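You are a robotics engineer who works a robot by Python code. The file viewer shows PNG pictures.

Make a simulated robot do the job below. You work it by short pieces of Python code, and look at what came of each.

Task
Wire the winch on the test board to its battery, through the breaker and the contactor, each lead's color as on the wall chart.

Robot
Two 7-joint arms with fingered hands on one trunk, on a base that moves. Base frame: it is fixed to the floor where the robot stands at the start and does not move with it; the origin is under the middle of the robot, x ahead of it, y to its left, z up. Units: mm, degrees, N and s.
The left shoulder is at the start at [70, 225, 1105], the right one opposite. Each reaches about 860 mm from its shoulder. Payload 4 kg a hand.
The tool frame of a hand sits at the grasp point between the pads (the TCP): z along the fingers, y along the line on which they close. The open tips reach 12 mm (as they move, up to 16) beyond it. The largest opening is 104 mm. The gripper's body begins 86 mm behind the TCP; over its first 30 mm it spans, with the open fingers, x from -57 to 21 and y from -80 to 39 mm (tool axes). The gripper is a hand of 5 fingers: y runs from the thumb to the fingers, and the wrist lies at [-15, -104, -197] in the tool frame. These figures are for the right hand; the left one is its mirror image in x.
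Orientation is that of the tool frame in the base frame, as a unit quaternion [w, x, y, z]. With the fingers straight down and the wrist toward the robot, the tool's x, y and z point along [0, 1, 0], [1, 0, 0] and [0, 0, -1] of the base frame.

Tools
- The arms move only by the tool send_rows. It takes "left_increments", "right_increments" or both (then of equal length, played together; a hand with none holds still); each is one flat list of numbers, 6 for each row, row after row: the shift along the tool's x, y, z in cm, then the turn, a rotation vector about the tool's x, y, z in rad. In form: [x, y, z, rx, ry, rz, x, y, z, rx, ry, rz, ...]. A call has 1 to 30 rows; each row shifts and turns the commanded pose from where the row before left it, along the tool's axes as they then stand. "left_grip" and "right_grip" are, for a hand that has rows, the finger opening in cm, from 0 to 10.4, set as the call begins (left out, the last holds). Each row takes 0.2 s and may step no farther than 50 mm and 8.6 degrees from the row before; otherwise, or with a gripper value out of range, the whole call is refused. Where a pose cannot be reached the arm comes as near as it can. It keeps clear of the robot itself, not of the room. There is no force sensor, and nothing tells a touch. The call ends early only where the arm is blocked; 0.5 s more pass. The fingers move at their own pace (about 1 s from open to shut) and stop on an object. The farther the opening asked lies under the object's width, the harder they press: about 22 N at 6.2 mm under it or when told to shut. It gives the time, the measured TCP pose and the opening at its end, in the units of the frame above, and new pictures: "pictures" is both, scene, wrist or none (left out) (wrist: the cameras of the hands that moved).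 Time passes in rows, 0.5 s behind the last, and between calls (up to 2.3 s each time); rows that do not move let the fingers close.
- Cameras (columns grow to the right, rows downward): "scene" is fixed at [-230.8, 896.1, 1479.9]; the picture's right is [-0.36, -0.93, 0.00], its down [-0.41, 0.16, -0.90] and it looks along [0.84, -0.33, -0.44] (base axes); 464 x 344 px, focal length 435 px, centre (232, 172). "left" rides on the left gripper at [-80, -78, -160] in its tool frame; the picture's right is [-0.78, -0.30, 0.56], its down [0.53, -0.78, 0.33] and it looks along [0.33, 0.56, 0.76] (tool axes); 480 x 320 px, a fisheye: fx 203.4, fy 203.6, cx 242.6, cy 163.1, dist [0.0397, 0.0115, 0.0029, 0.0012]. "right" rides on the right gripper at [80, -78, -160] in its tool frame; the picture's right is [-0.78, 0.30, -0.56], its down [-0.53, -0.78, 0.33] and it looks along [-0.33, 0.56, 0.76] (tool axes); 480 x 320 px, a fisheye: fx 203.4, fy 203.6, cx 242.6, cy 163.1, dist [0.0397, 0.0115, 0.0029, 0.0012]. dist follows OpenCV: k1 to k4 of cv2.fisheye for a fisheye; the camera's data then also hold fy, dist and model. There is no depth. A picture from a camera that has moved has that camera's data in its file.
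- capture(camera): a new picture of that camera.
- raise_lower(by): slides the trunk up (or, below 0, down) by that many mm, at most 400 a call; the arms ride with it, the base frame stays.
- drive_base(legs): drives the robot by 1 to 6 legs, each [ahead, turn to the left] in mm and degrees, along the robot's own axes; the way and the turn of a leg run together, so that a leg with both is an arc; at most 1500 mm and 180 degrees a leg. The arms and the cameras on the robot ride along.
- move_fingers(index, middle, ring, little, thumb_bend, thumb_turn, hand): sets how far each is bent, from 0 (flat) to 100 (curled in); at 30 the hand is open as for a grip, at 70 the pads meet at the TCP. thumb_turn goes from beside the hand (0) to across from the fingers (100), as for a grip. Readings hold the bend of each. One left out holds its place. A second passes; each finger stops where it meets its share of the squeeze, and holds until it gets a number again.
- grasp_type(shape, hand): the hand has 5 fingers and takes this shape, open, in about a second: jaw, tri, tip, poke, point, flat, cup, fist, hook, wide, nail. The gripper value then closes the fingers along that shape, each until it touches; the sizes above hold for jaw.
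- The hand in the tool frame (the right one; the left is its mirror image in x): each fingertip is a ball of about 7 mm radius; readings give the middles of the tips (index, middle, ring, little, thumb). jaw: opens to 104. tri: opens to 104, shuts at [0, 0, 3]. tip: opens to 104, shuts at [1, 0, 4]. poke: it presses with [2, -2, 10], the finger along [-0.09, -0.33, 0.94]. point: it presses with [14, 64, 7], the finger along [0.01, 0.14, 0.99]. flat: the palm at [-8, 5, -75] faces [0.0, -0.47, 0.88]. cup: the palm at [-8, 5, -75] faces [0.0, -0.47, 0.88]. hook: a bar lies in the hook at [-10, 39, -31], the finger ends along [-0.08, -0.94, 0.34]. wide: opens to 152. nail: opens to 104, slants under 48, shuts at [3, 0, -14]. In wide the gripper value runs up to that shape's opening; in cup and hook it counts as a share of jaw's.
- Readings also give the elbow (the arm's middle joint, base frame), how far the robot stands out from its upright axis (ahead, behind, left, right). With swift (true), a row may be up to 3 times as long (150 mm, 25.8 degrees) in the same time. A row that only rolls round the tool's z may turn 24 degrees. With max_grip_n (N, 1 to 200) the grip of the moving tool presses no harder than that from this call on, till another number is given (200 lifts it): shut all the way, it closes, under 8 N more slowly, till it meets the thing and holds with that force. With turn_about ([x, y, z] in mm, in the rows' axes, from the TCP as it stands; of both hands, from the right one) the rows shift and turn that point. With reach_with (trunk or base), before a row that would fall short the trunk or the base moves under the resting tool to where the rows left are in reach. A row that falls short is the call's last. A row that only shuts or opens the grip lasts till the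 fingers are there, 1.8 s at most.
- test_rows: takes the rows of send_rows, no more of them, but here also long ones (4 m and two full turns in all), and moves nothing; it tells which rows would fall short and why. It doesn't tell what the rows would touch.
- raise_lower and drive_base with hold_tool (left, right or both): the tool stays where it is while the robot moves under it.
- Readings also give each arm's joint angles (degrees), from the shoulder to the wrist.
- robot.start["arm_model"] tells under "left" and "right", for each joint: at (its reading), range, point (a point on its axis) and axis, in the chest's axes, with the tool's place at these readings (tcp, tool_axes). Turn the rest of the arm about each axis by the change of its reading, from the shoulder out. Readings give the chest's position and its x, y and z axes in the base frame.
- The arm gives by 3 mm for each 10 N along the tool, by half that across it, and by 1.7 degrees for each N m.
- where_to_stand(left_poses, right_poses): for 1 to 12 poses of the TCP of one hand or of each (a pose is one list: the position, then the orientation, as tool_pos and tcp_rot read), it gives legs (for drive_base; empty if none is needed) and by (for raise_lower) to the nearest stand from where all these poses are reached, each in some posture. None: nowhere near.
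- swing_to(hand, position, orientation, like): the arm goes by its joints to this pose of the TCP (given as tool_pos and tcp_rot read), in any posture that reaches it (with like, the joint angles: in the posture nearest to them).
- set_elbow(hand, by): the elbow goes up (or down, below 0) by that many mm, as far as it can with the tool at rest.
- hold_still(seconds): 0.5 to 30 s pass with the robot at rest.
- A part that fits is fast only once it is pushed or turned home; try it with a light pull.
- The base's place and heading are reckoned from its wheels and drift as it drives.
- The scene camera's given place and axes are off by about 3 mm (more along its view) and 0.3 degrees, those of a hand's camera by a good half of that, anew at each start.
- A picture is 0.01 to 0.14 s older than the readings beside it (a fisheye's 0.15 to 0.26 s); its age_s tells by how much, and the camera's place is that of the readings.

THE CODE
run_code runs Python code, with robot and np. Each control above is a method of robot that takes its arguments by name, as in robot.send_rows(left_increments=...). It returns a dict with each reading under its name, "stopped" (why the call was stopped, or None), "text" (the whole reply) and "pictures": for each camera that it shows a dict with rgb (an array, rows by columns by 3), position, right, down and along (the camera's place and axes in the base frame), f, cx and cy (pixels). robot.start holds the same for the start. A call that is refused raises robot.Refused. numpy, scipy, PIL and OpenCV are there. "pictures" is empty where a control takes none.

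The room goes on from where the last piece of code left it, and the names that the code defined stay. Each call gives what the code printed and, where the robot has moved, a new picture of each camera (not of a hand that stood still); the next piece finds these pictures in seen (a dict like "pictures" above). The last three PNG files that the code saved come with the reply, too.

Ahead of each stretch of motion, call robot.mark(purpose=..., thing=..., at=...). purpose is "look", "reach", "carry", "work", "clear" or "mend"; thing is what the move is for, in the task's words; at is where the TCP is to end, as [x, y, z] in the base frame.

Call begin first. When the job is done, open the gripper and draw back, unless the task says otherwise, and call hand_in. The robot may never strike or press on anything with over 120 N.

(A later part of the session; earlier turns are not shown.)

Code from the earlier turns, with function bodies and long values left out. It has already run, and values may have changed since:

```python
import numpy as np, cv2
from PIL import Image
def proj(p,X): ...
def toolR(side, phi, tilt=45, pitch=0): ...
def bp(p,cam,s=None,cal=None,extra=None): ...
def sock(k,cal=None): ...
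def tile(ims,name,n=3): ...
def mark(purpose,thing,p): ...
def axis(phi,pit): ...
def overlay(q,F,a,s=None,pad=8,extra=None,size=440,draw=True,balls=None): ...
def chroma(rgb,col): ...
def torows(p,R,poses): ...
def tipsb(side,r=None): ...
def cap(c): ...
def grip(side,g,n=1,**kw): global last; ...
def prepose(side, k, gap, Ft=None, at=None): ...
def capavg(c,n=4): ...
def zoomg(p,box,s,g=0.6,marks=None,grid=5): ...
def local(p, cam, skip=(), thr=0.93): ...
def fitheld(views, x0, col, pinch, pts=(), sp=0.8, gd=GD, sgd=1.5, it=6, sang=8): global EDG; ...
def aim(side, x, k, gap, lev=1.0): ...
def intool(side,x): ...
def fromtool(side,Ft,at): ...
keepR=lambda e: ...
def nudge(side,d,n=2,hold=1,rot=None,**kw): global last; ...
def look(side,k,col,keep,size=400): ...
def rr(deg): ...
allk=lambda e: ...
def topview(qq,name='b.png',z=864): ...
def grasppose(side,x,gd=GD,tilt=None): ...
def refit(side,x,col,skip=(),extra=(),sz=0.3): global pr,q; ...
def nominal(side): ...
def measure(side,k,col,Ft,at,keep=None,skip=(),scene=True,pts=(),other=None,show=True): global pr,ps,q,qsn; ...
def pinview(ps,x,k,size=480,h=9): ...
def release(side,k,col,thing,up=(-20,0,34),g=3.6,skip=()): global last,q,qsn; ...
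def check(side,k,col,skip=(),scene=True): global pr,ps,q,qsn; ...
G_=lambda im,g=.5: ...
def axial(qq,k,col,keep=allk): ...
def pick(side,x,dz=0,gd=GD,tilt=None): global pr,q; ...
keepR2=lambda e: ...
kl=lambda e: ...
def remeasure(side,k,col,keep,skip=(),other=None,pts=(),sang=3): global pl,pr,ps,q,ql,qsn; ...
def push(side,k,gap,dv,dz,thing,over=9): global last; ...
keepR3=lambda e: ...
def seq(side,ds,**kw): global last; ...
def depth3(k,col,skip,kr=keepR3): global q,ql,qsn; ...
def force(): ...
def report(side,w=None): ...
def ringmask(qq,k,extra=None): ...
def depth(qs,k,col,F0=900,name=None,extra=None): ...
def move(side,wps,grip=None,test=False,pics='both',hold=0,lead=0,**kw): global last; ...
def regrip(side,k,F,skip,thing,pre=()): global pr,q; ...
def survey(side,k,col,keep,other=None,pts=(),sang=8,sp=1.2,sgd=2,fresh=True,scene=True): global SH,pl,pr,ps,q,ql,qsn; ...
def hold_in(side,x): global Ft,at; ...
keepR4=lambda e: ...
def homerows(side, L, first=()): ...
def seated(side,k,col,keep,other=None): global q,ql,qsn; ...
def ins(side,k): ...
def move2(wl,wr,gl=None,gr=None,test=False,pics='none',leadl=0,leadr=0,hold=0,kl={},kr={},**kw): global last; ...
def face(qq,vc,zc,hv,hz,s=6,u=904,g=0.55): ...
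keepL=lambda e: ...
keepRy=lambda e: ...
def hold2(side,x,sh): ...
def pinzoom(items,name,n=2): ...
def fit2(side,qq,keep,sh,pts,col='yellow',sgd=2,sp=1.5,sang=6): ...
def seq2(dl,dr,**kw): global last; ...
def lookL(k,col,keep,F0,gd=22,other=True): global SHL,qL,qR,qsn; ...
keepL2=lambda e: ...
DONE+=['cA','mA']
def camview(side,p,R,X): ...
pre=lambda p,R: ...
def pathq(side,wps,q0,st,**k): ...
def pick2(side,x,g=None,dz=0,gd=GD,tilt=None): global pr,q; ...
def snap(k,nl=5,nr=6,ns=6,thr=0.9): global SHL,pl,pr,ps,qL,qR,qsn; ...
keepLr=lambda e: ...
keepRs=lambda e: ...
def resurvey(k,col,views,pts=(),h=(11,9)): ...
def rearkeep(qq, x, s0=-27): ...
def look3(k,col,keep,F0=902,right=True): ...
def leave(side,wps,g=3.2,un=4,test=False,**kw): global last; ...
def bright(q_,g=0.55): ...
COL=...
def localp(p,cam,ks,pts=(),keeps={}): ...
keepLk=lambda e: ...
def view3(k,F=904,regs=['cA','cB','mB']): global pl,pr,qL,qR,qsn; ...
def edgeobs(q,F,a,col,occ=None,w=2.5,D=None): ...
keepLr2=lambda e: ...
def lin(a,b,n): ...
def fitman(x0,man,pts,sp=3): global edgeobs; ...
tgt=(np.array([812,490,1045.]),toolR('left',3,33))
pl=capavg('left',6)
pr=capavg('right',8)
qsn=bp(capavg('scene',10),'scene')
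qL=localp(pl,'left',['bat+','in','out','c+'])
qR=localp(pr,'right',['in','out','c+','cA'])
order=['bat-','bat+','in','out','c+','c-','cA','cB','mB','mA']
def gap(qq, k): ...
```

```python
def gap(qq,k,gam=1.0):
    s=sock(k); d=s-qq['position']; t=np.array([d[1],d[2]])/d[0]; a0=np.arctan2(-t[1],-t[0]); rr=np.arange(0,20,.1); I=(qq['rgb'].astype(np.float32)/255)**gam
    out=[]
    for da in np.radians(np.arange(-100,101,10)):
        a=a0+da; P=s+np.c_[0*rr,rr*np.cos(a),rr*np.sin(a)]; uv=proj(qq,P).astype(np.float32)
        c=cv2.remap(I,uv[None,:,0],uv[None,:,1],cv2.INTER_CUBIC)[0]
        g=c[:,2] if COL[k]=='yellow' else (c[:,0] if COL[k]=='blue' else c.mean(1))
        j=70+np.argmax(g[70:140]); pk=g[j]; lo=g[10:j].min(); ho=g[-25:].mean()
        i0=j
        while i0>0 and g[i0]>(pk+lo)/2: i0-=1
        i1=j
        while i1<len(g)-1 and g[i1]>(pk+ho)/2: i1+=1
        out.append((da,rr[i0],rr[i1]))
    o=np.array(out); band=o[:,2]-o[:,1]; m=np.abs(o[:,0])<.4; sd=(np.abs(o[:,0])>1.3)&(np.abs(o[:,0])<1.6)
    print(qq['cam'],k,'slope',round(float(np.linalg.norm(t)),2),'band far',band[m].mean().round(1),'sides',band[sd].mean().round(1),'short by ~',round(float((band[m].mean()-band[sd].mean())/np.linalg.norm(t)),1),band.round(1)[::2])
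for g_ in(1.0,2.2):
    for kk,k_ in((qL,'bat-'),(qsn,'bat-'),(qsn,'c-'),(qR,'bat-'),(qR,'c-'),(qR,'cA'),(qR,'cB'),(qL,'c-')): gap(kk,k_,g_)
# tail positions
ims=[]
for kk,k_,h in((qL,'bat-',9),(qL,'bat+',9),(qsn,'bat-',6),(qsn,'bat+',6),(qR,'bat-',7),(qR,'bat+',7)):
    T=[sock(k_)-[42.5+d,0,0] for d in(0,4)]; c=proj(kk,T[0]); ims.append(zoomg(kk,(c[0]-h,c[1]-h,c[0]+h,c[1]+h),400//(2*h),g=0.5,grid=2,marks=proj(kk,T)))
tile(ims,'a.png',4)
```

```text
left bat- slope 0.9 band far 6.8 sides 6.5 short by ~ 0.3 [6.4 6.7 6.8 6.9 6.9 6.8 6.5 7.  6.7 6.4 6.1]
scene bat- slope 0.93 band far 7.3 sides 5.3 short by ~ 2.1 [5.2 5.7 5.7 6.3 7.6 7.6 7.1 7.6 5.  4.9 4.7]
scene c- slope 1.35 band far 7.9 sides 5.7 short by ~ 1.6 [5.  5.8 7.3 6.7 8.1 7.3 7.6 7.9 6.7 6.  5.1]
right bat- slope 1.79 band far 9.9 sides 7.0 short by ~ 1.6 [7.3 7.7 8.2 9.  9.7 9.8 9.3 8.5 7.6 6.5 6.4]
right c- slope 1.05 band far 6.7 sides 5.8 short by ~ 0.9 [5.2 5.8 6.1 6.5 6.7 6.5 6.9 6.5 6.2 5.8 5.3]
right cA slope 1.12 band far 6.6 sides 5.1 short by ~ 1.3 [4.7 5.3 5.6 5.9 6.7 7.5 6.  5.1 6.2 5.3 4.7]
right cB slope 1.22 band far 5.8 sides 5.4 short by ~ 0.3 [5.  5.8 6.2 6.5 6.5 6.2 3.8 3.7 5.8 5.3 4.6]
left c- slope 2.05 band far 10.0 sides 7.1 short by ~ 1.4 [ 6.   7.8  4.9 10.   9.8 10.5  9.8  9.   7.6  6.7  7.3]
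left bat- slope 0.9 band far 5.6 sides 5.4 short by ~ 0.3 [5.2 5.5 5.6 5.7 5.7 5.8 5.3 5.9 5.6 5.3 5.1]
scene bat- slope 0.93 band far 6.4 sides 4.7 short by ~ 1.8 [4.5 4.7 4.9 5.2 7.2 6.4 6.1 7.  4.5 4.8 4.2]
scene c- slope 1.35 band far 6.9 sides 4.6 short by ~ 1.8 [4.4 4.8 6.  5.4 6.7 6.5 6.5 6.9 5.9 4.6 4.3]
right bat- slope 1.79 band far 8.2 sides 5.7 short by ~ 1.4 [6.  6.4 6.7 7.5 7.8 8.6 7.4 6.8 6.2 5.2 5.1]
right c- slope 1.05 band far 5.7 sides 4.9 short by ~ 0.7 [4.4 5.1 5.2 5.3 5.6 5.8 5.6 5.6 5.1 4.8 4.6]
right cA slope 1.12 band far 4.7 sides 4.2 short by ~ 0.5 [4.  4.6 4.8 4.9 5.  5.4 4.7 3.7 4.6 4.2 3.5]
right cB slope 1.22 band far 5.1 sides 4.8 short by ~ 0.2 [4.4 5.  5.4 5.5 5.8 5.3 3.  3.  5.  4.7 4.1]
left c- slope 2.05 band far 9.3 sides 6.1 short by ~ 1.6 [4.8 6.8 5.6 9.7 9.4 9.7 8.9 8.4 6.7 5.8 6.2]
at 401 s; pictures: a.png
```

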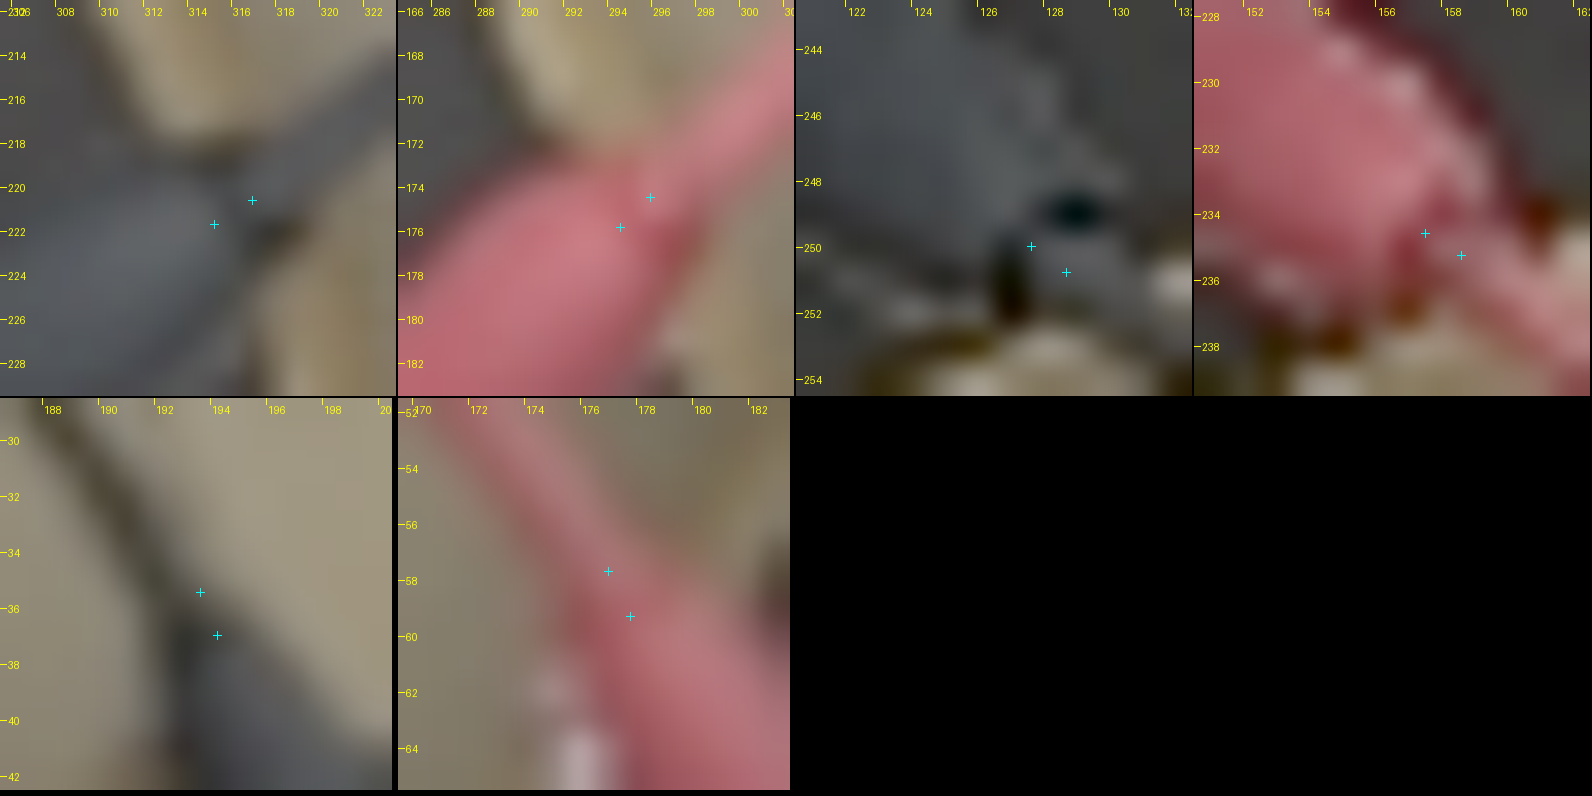

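```python
wl=[(np.array([735,470,1125.]),toolR('left',3,36))]; wr=[(np.array([770,60,1150.]),toolR('right',-12,42))]
if move2(wl,wr,test=True,kl=dict(vmax=30),kr=dict(vmax=35)):
    mark('clear','winch test board',wl[0][0]); move2(wl,wr,gl=8.0,gr=8.0,kl=dict(vmax=30),kr=dict(vmax=35),hold=2)
pl=capavg('left',5); pr=capavg('right',6); ps=capavg('scene',8); qsn=bp(ps,'scene')
qL=localp(pl,'left',['bat+','in','out']); qR=localp(pr,'right',['in','out','c+','cA','cB'])
tile([overlay(bright(kk,.75),sock(k_),axis(0,0),size=300,pad=6) for kk in(qR,qsn) for k_ in order],'a.png',5)
Image.fromarray(zoomg(ps,(50,20,400,300),4,g=0.8,grid=0)).save('b.png')
```

```text
7 rows; every row is in reach
left fingertips at the last pose, as now bent (base frame): [[489.0, 714.0, 1122.0], [456.0, 728.0, 1169.0], [462.0, 735.0, 1185.0], [466.0, 738.0, 1197.0], [466.0, 757.0, 1123.0]]
right fingertips at the last pose, as now bent (base frame): [[675.0, 397.0, 1147.0], [655.0, 365.0, 1191.0], [661.0, 364.0, 1209.0], [666.0, 363.0, 1220.0], [685.0, 351.0, 1148.0]]
left t 402.4 stop None p [ 733.6  471.9 1128. ] open 80.8 q [-48.  54.  49. 108. -75.  58.  76.] elbow [ 315.  586. 1291.] chest z 1421.1
 err [-1.35  1.94  3.  ] [-0.32 -0.06 -0.08]
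 tips tool [ 0.  46.6  4. ] [ -0.1 -48.6   2.9] board [ 738.4  425.5 1125. ] [ 732.8  520.5 1125.3]
 push (u,v) from trunk lean ~N [0. 0.]
right t 402.4 stop None p [ 769.    58.3 1150.1] open 81.4 q [ 72.  17. -91. 104.  32. -47.  -4.] elbow [ 513. -307. 1321.] chest z 1421.1
 err [-0.96 -1.66  0.1 ] [-0.05 -0.23 -0.17]
 tips tool [-0.4 47.3  4.7] [ -0.1 -47.6   3. ] board [ 782.4  103.8 1146.9] [ 761.    11.4 1147.9]
 push (u,v) from trunk lean ~N [0. 0.]
left shift [ 0.74  0.35 -0.38] [ 0.06 -0.02 -0.04] [27, 27, 27] [0.07 0.08 0.01]
right shift [ 1.6   0.49 -1.86] [-0.02  0.02  0.03] [30, 31, 32, 57, 57] [-0.03  0.03 -0.01 -0.01 -0.02]
at 402 s; pictures: scene, right, left, a.png, b.png
```

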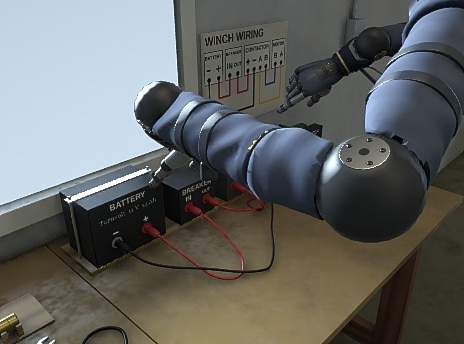

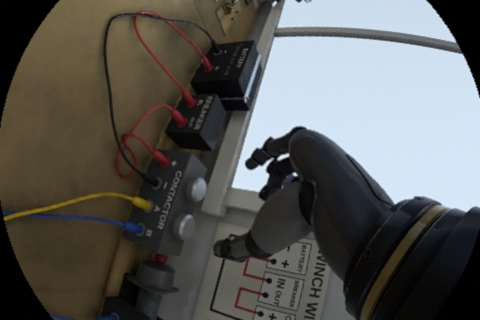

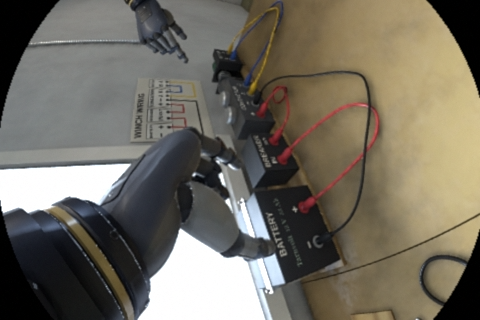

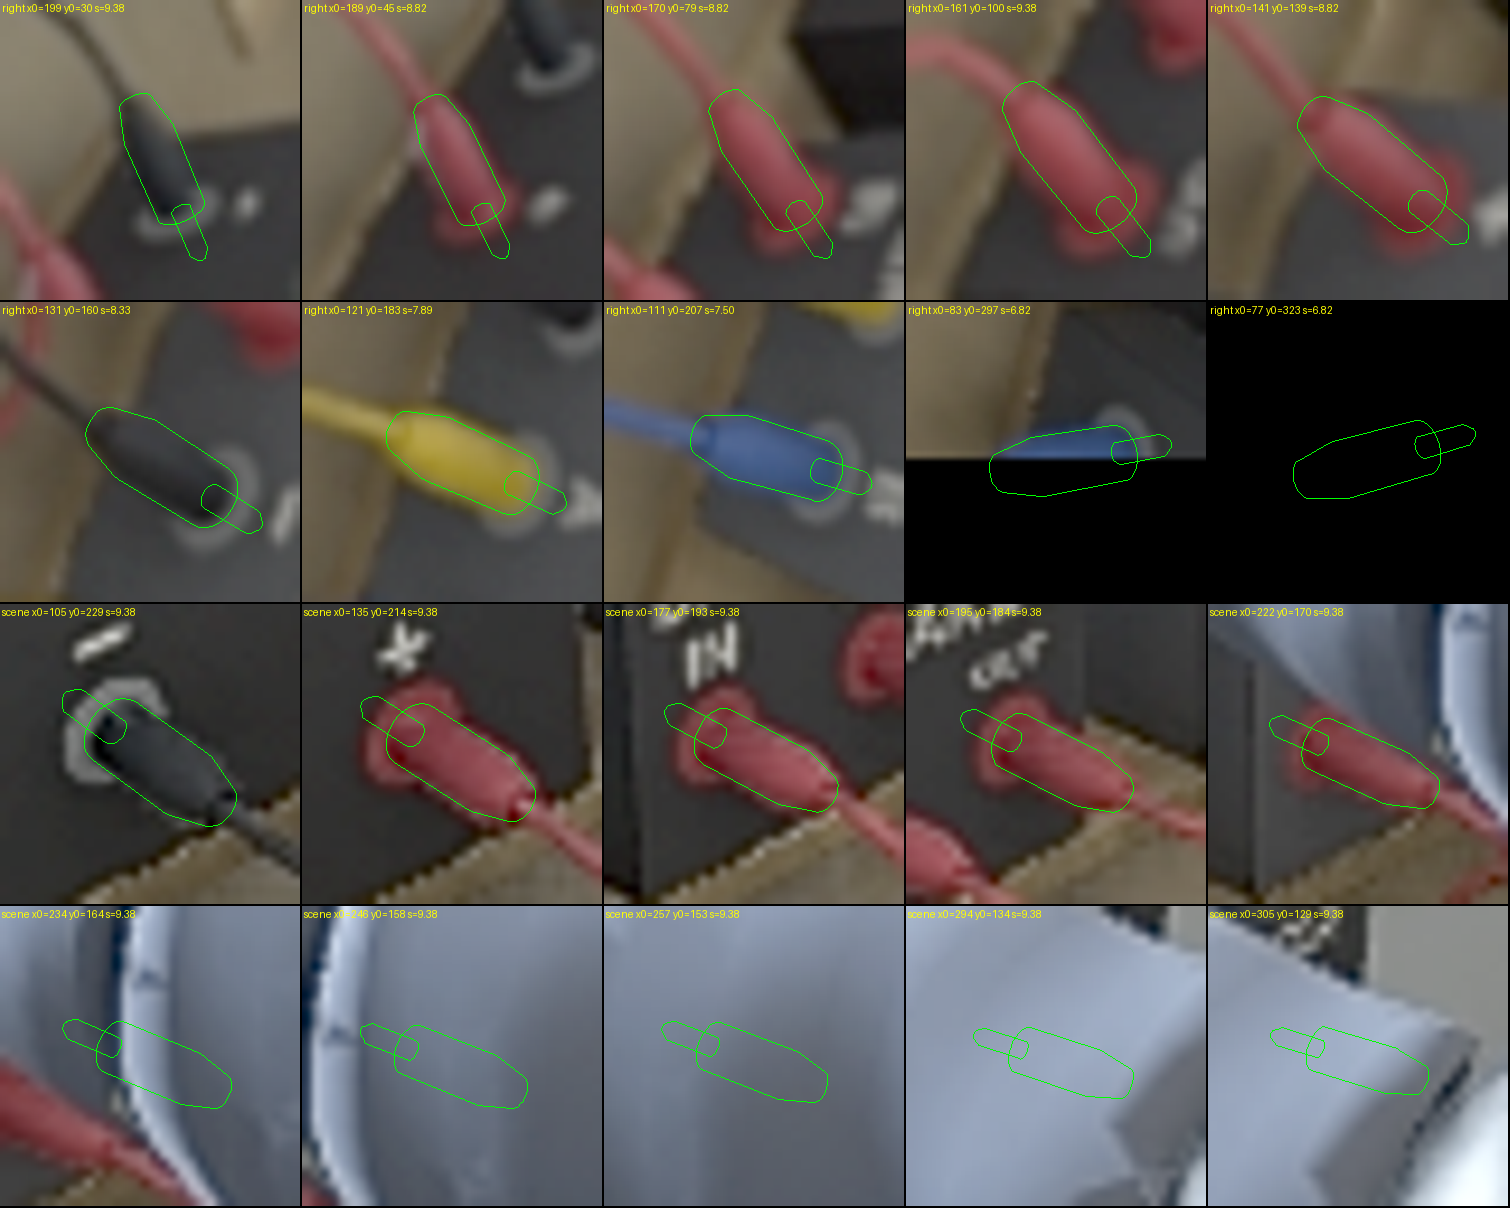

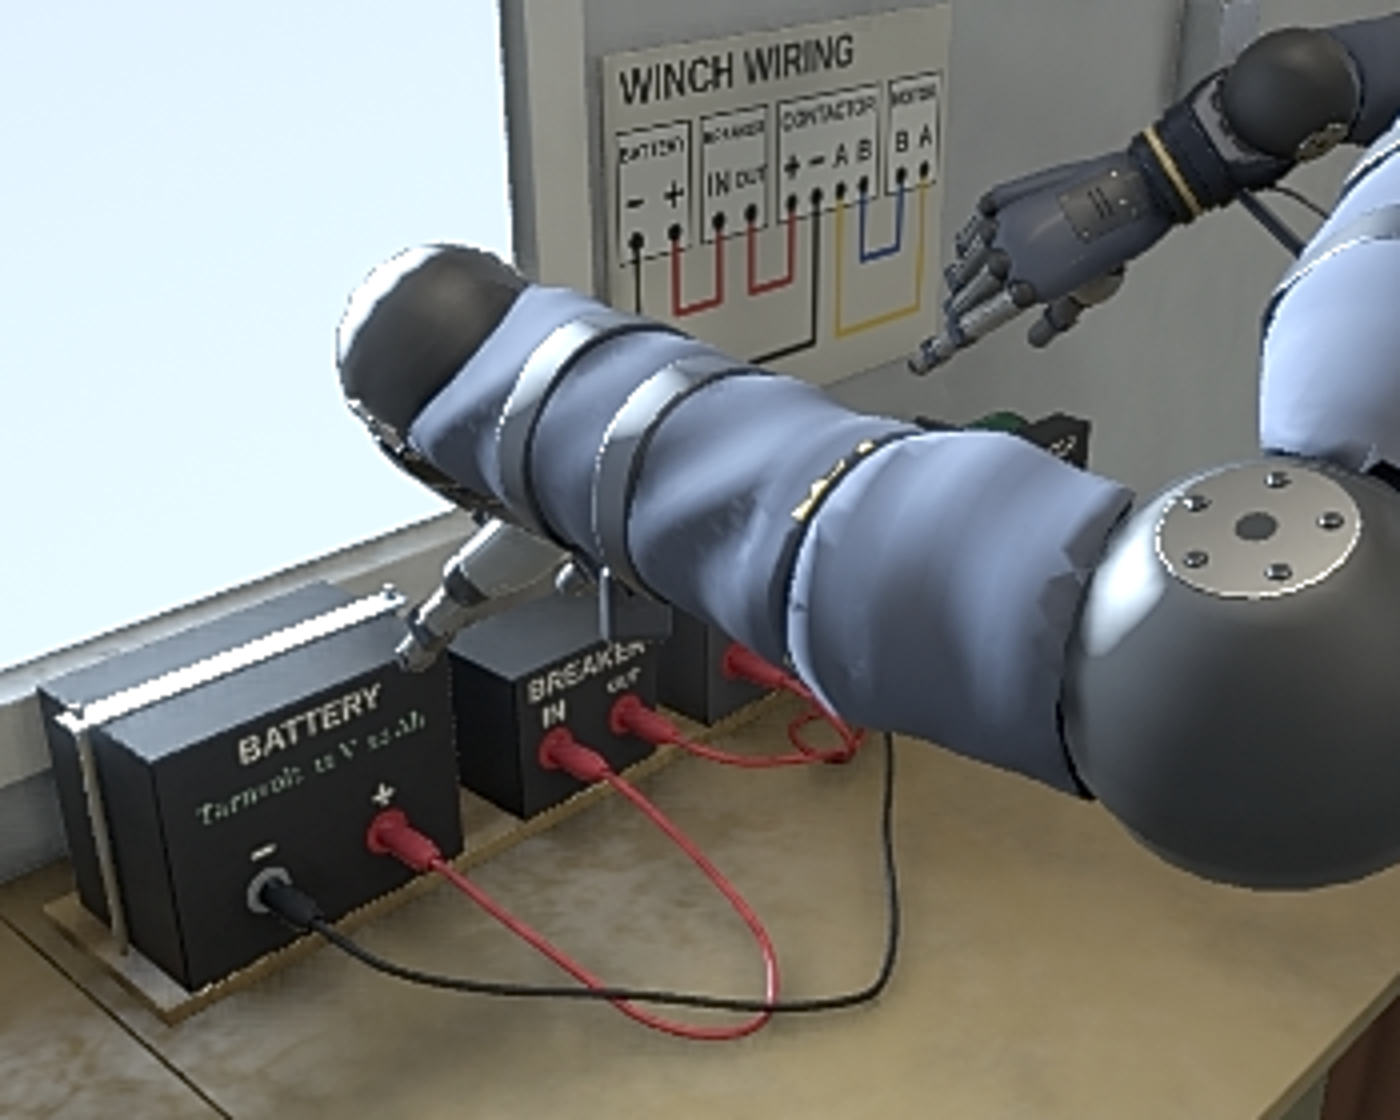

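```python
pl=capavg('left',10); qL=localp(pl,'left',['bat+','in','out','c+'])
tile([overlay(bright(qL,.75),sock(k_),axis(0,0),size=400,pad=8,draw=d) for d in(True,False) for k_ in('mB','mA')]+[zoomg(qL,(200,0,320,120),4,g=0.8,grid=0)],'a.png',3)
```

```text
left shift [ 0.79  0.23 -0.48] [ 0.07 -0.03 -0.05] [27, 27, 27, 26] [0.06 0.07 0.   0.07]
at 402 s; pictures: a.png
```

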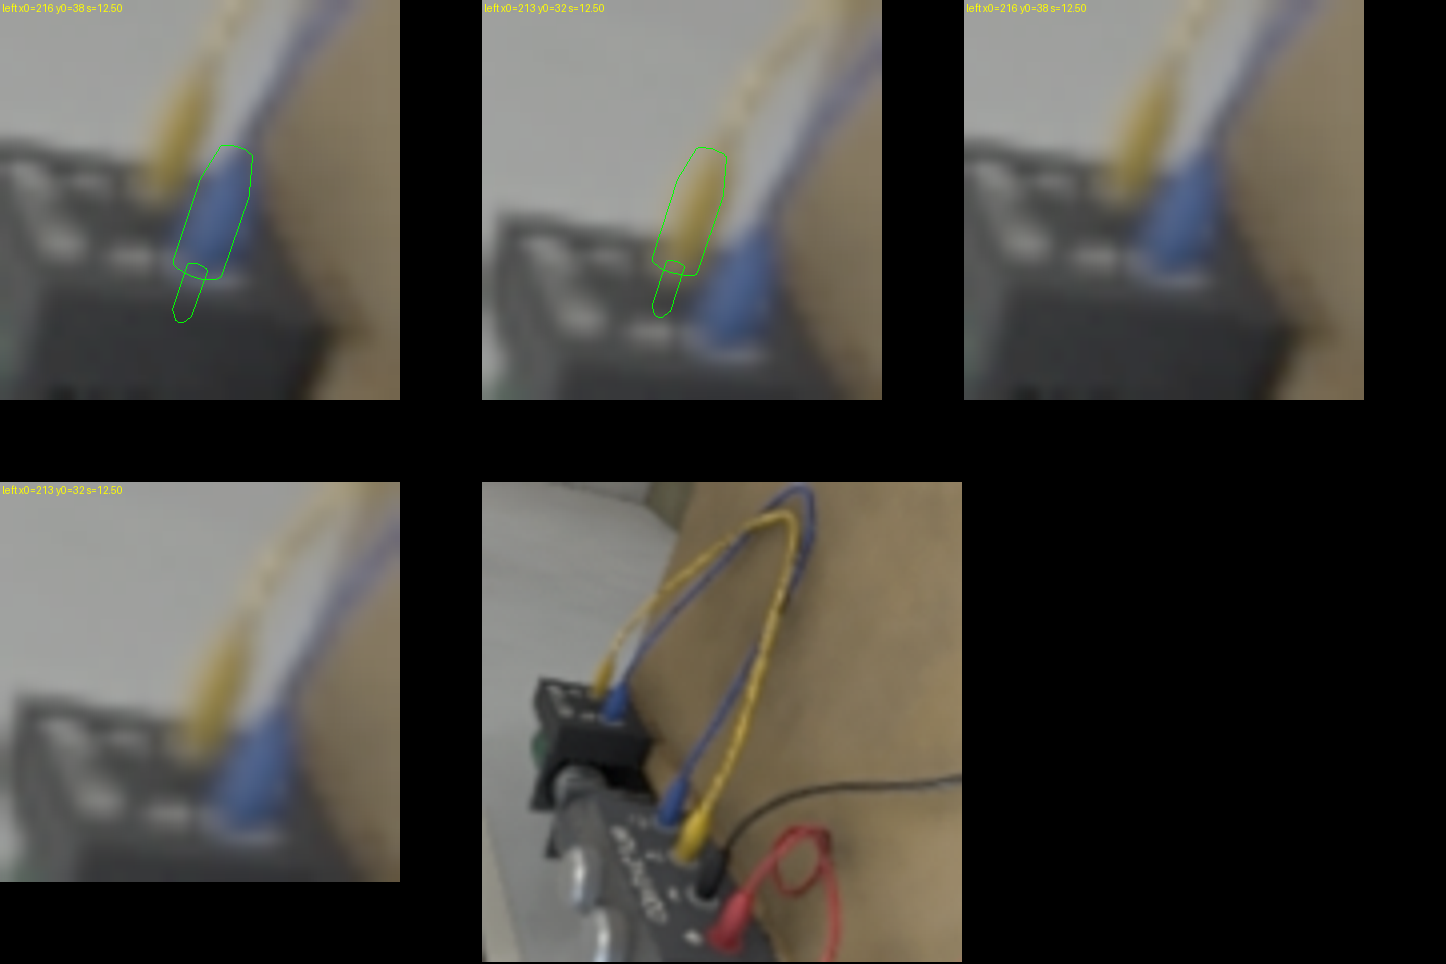

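Request:
hand_in()

```text
Handed in.
```

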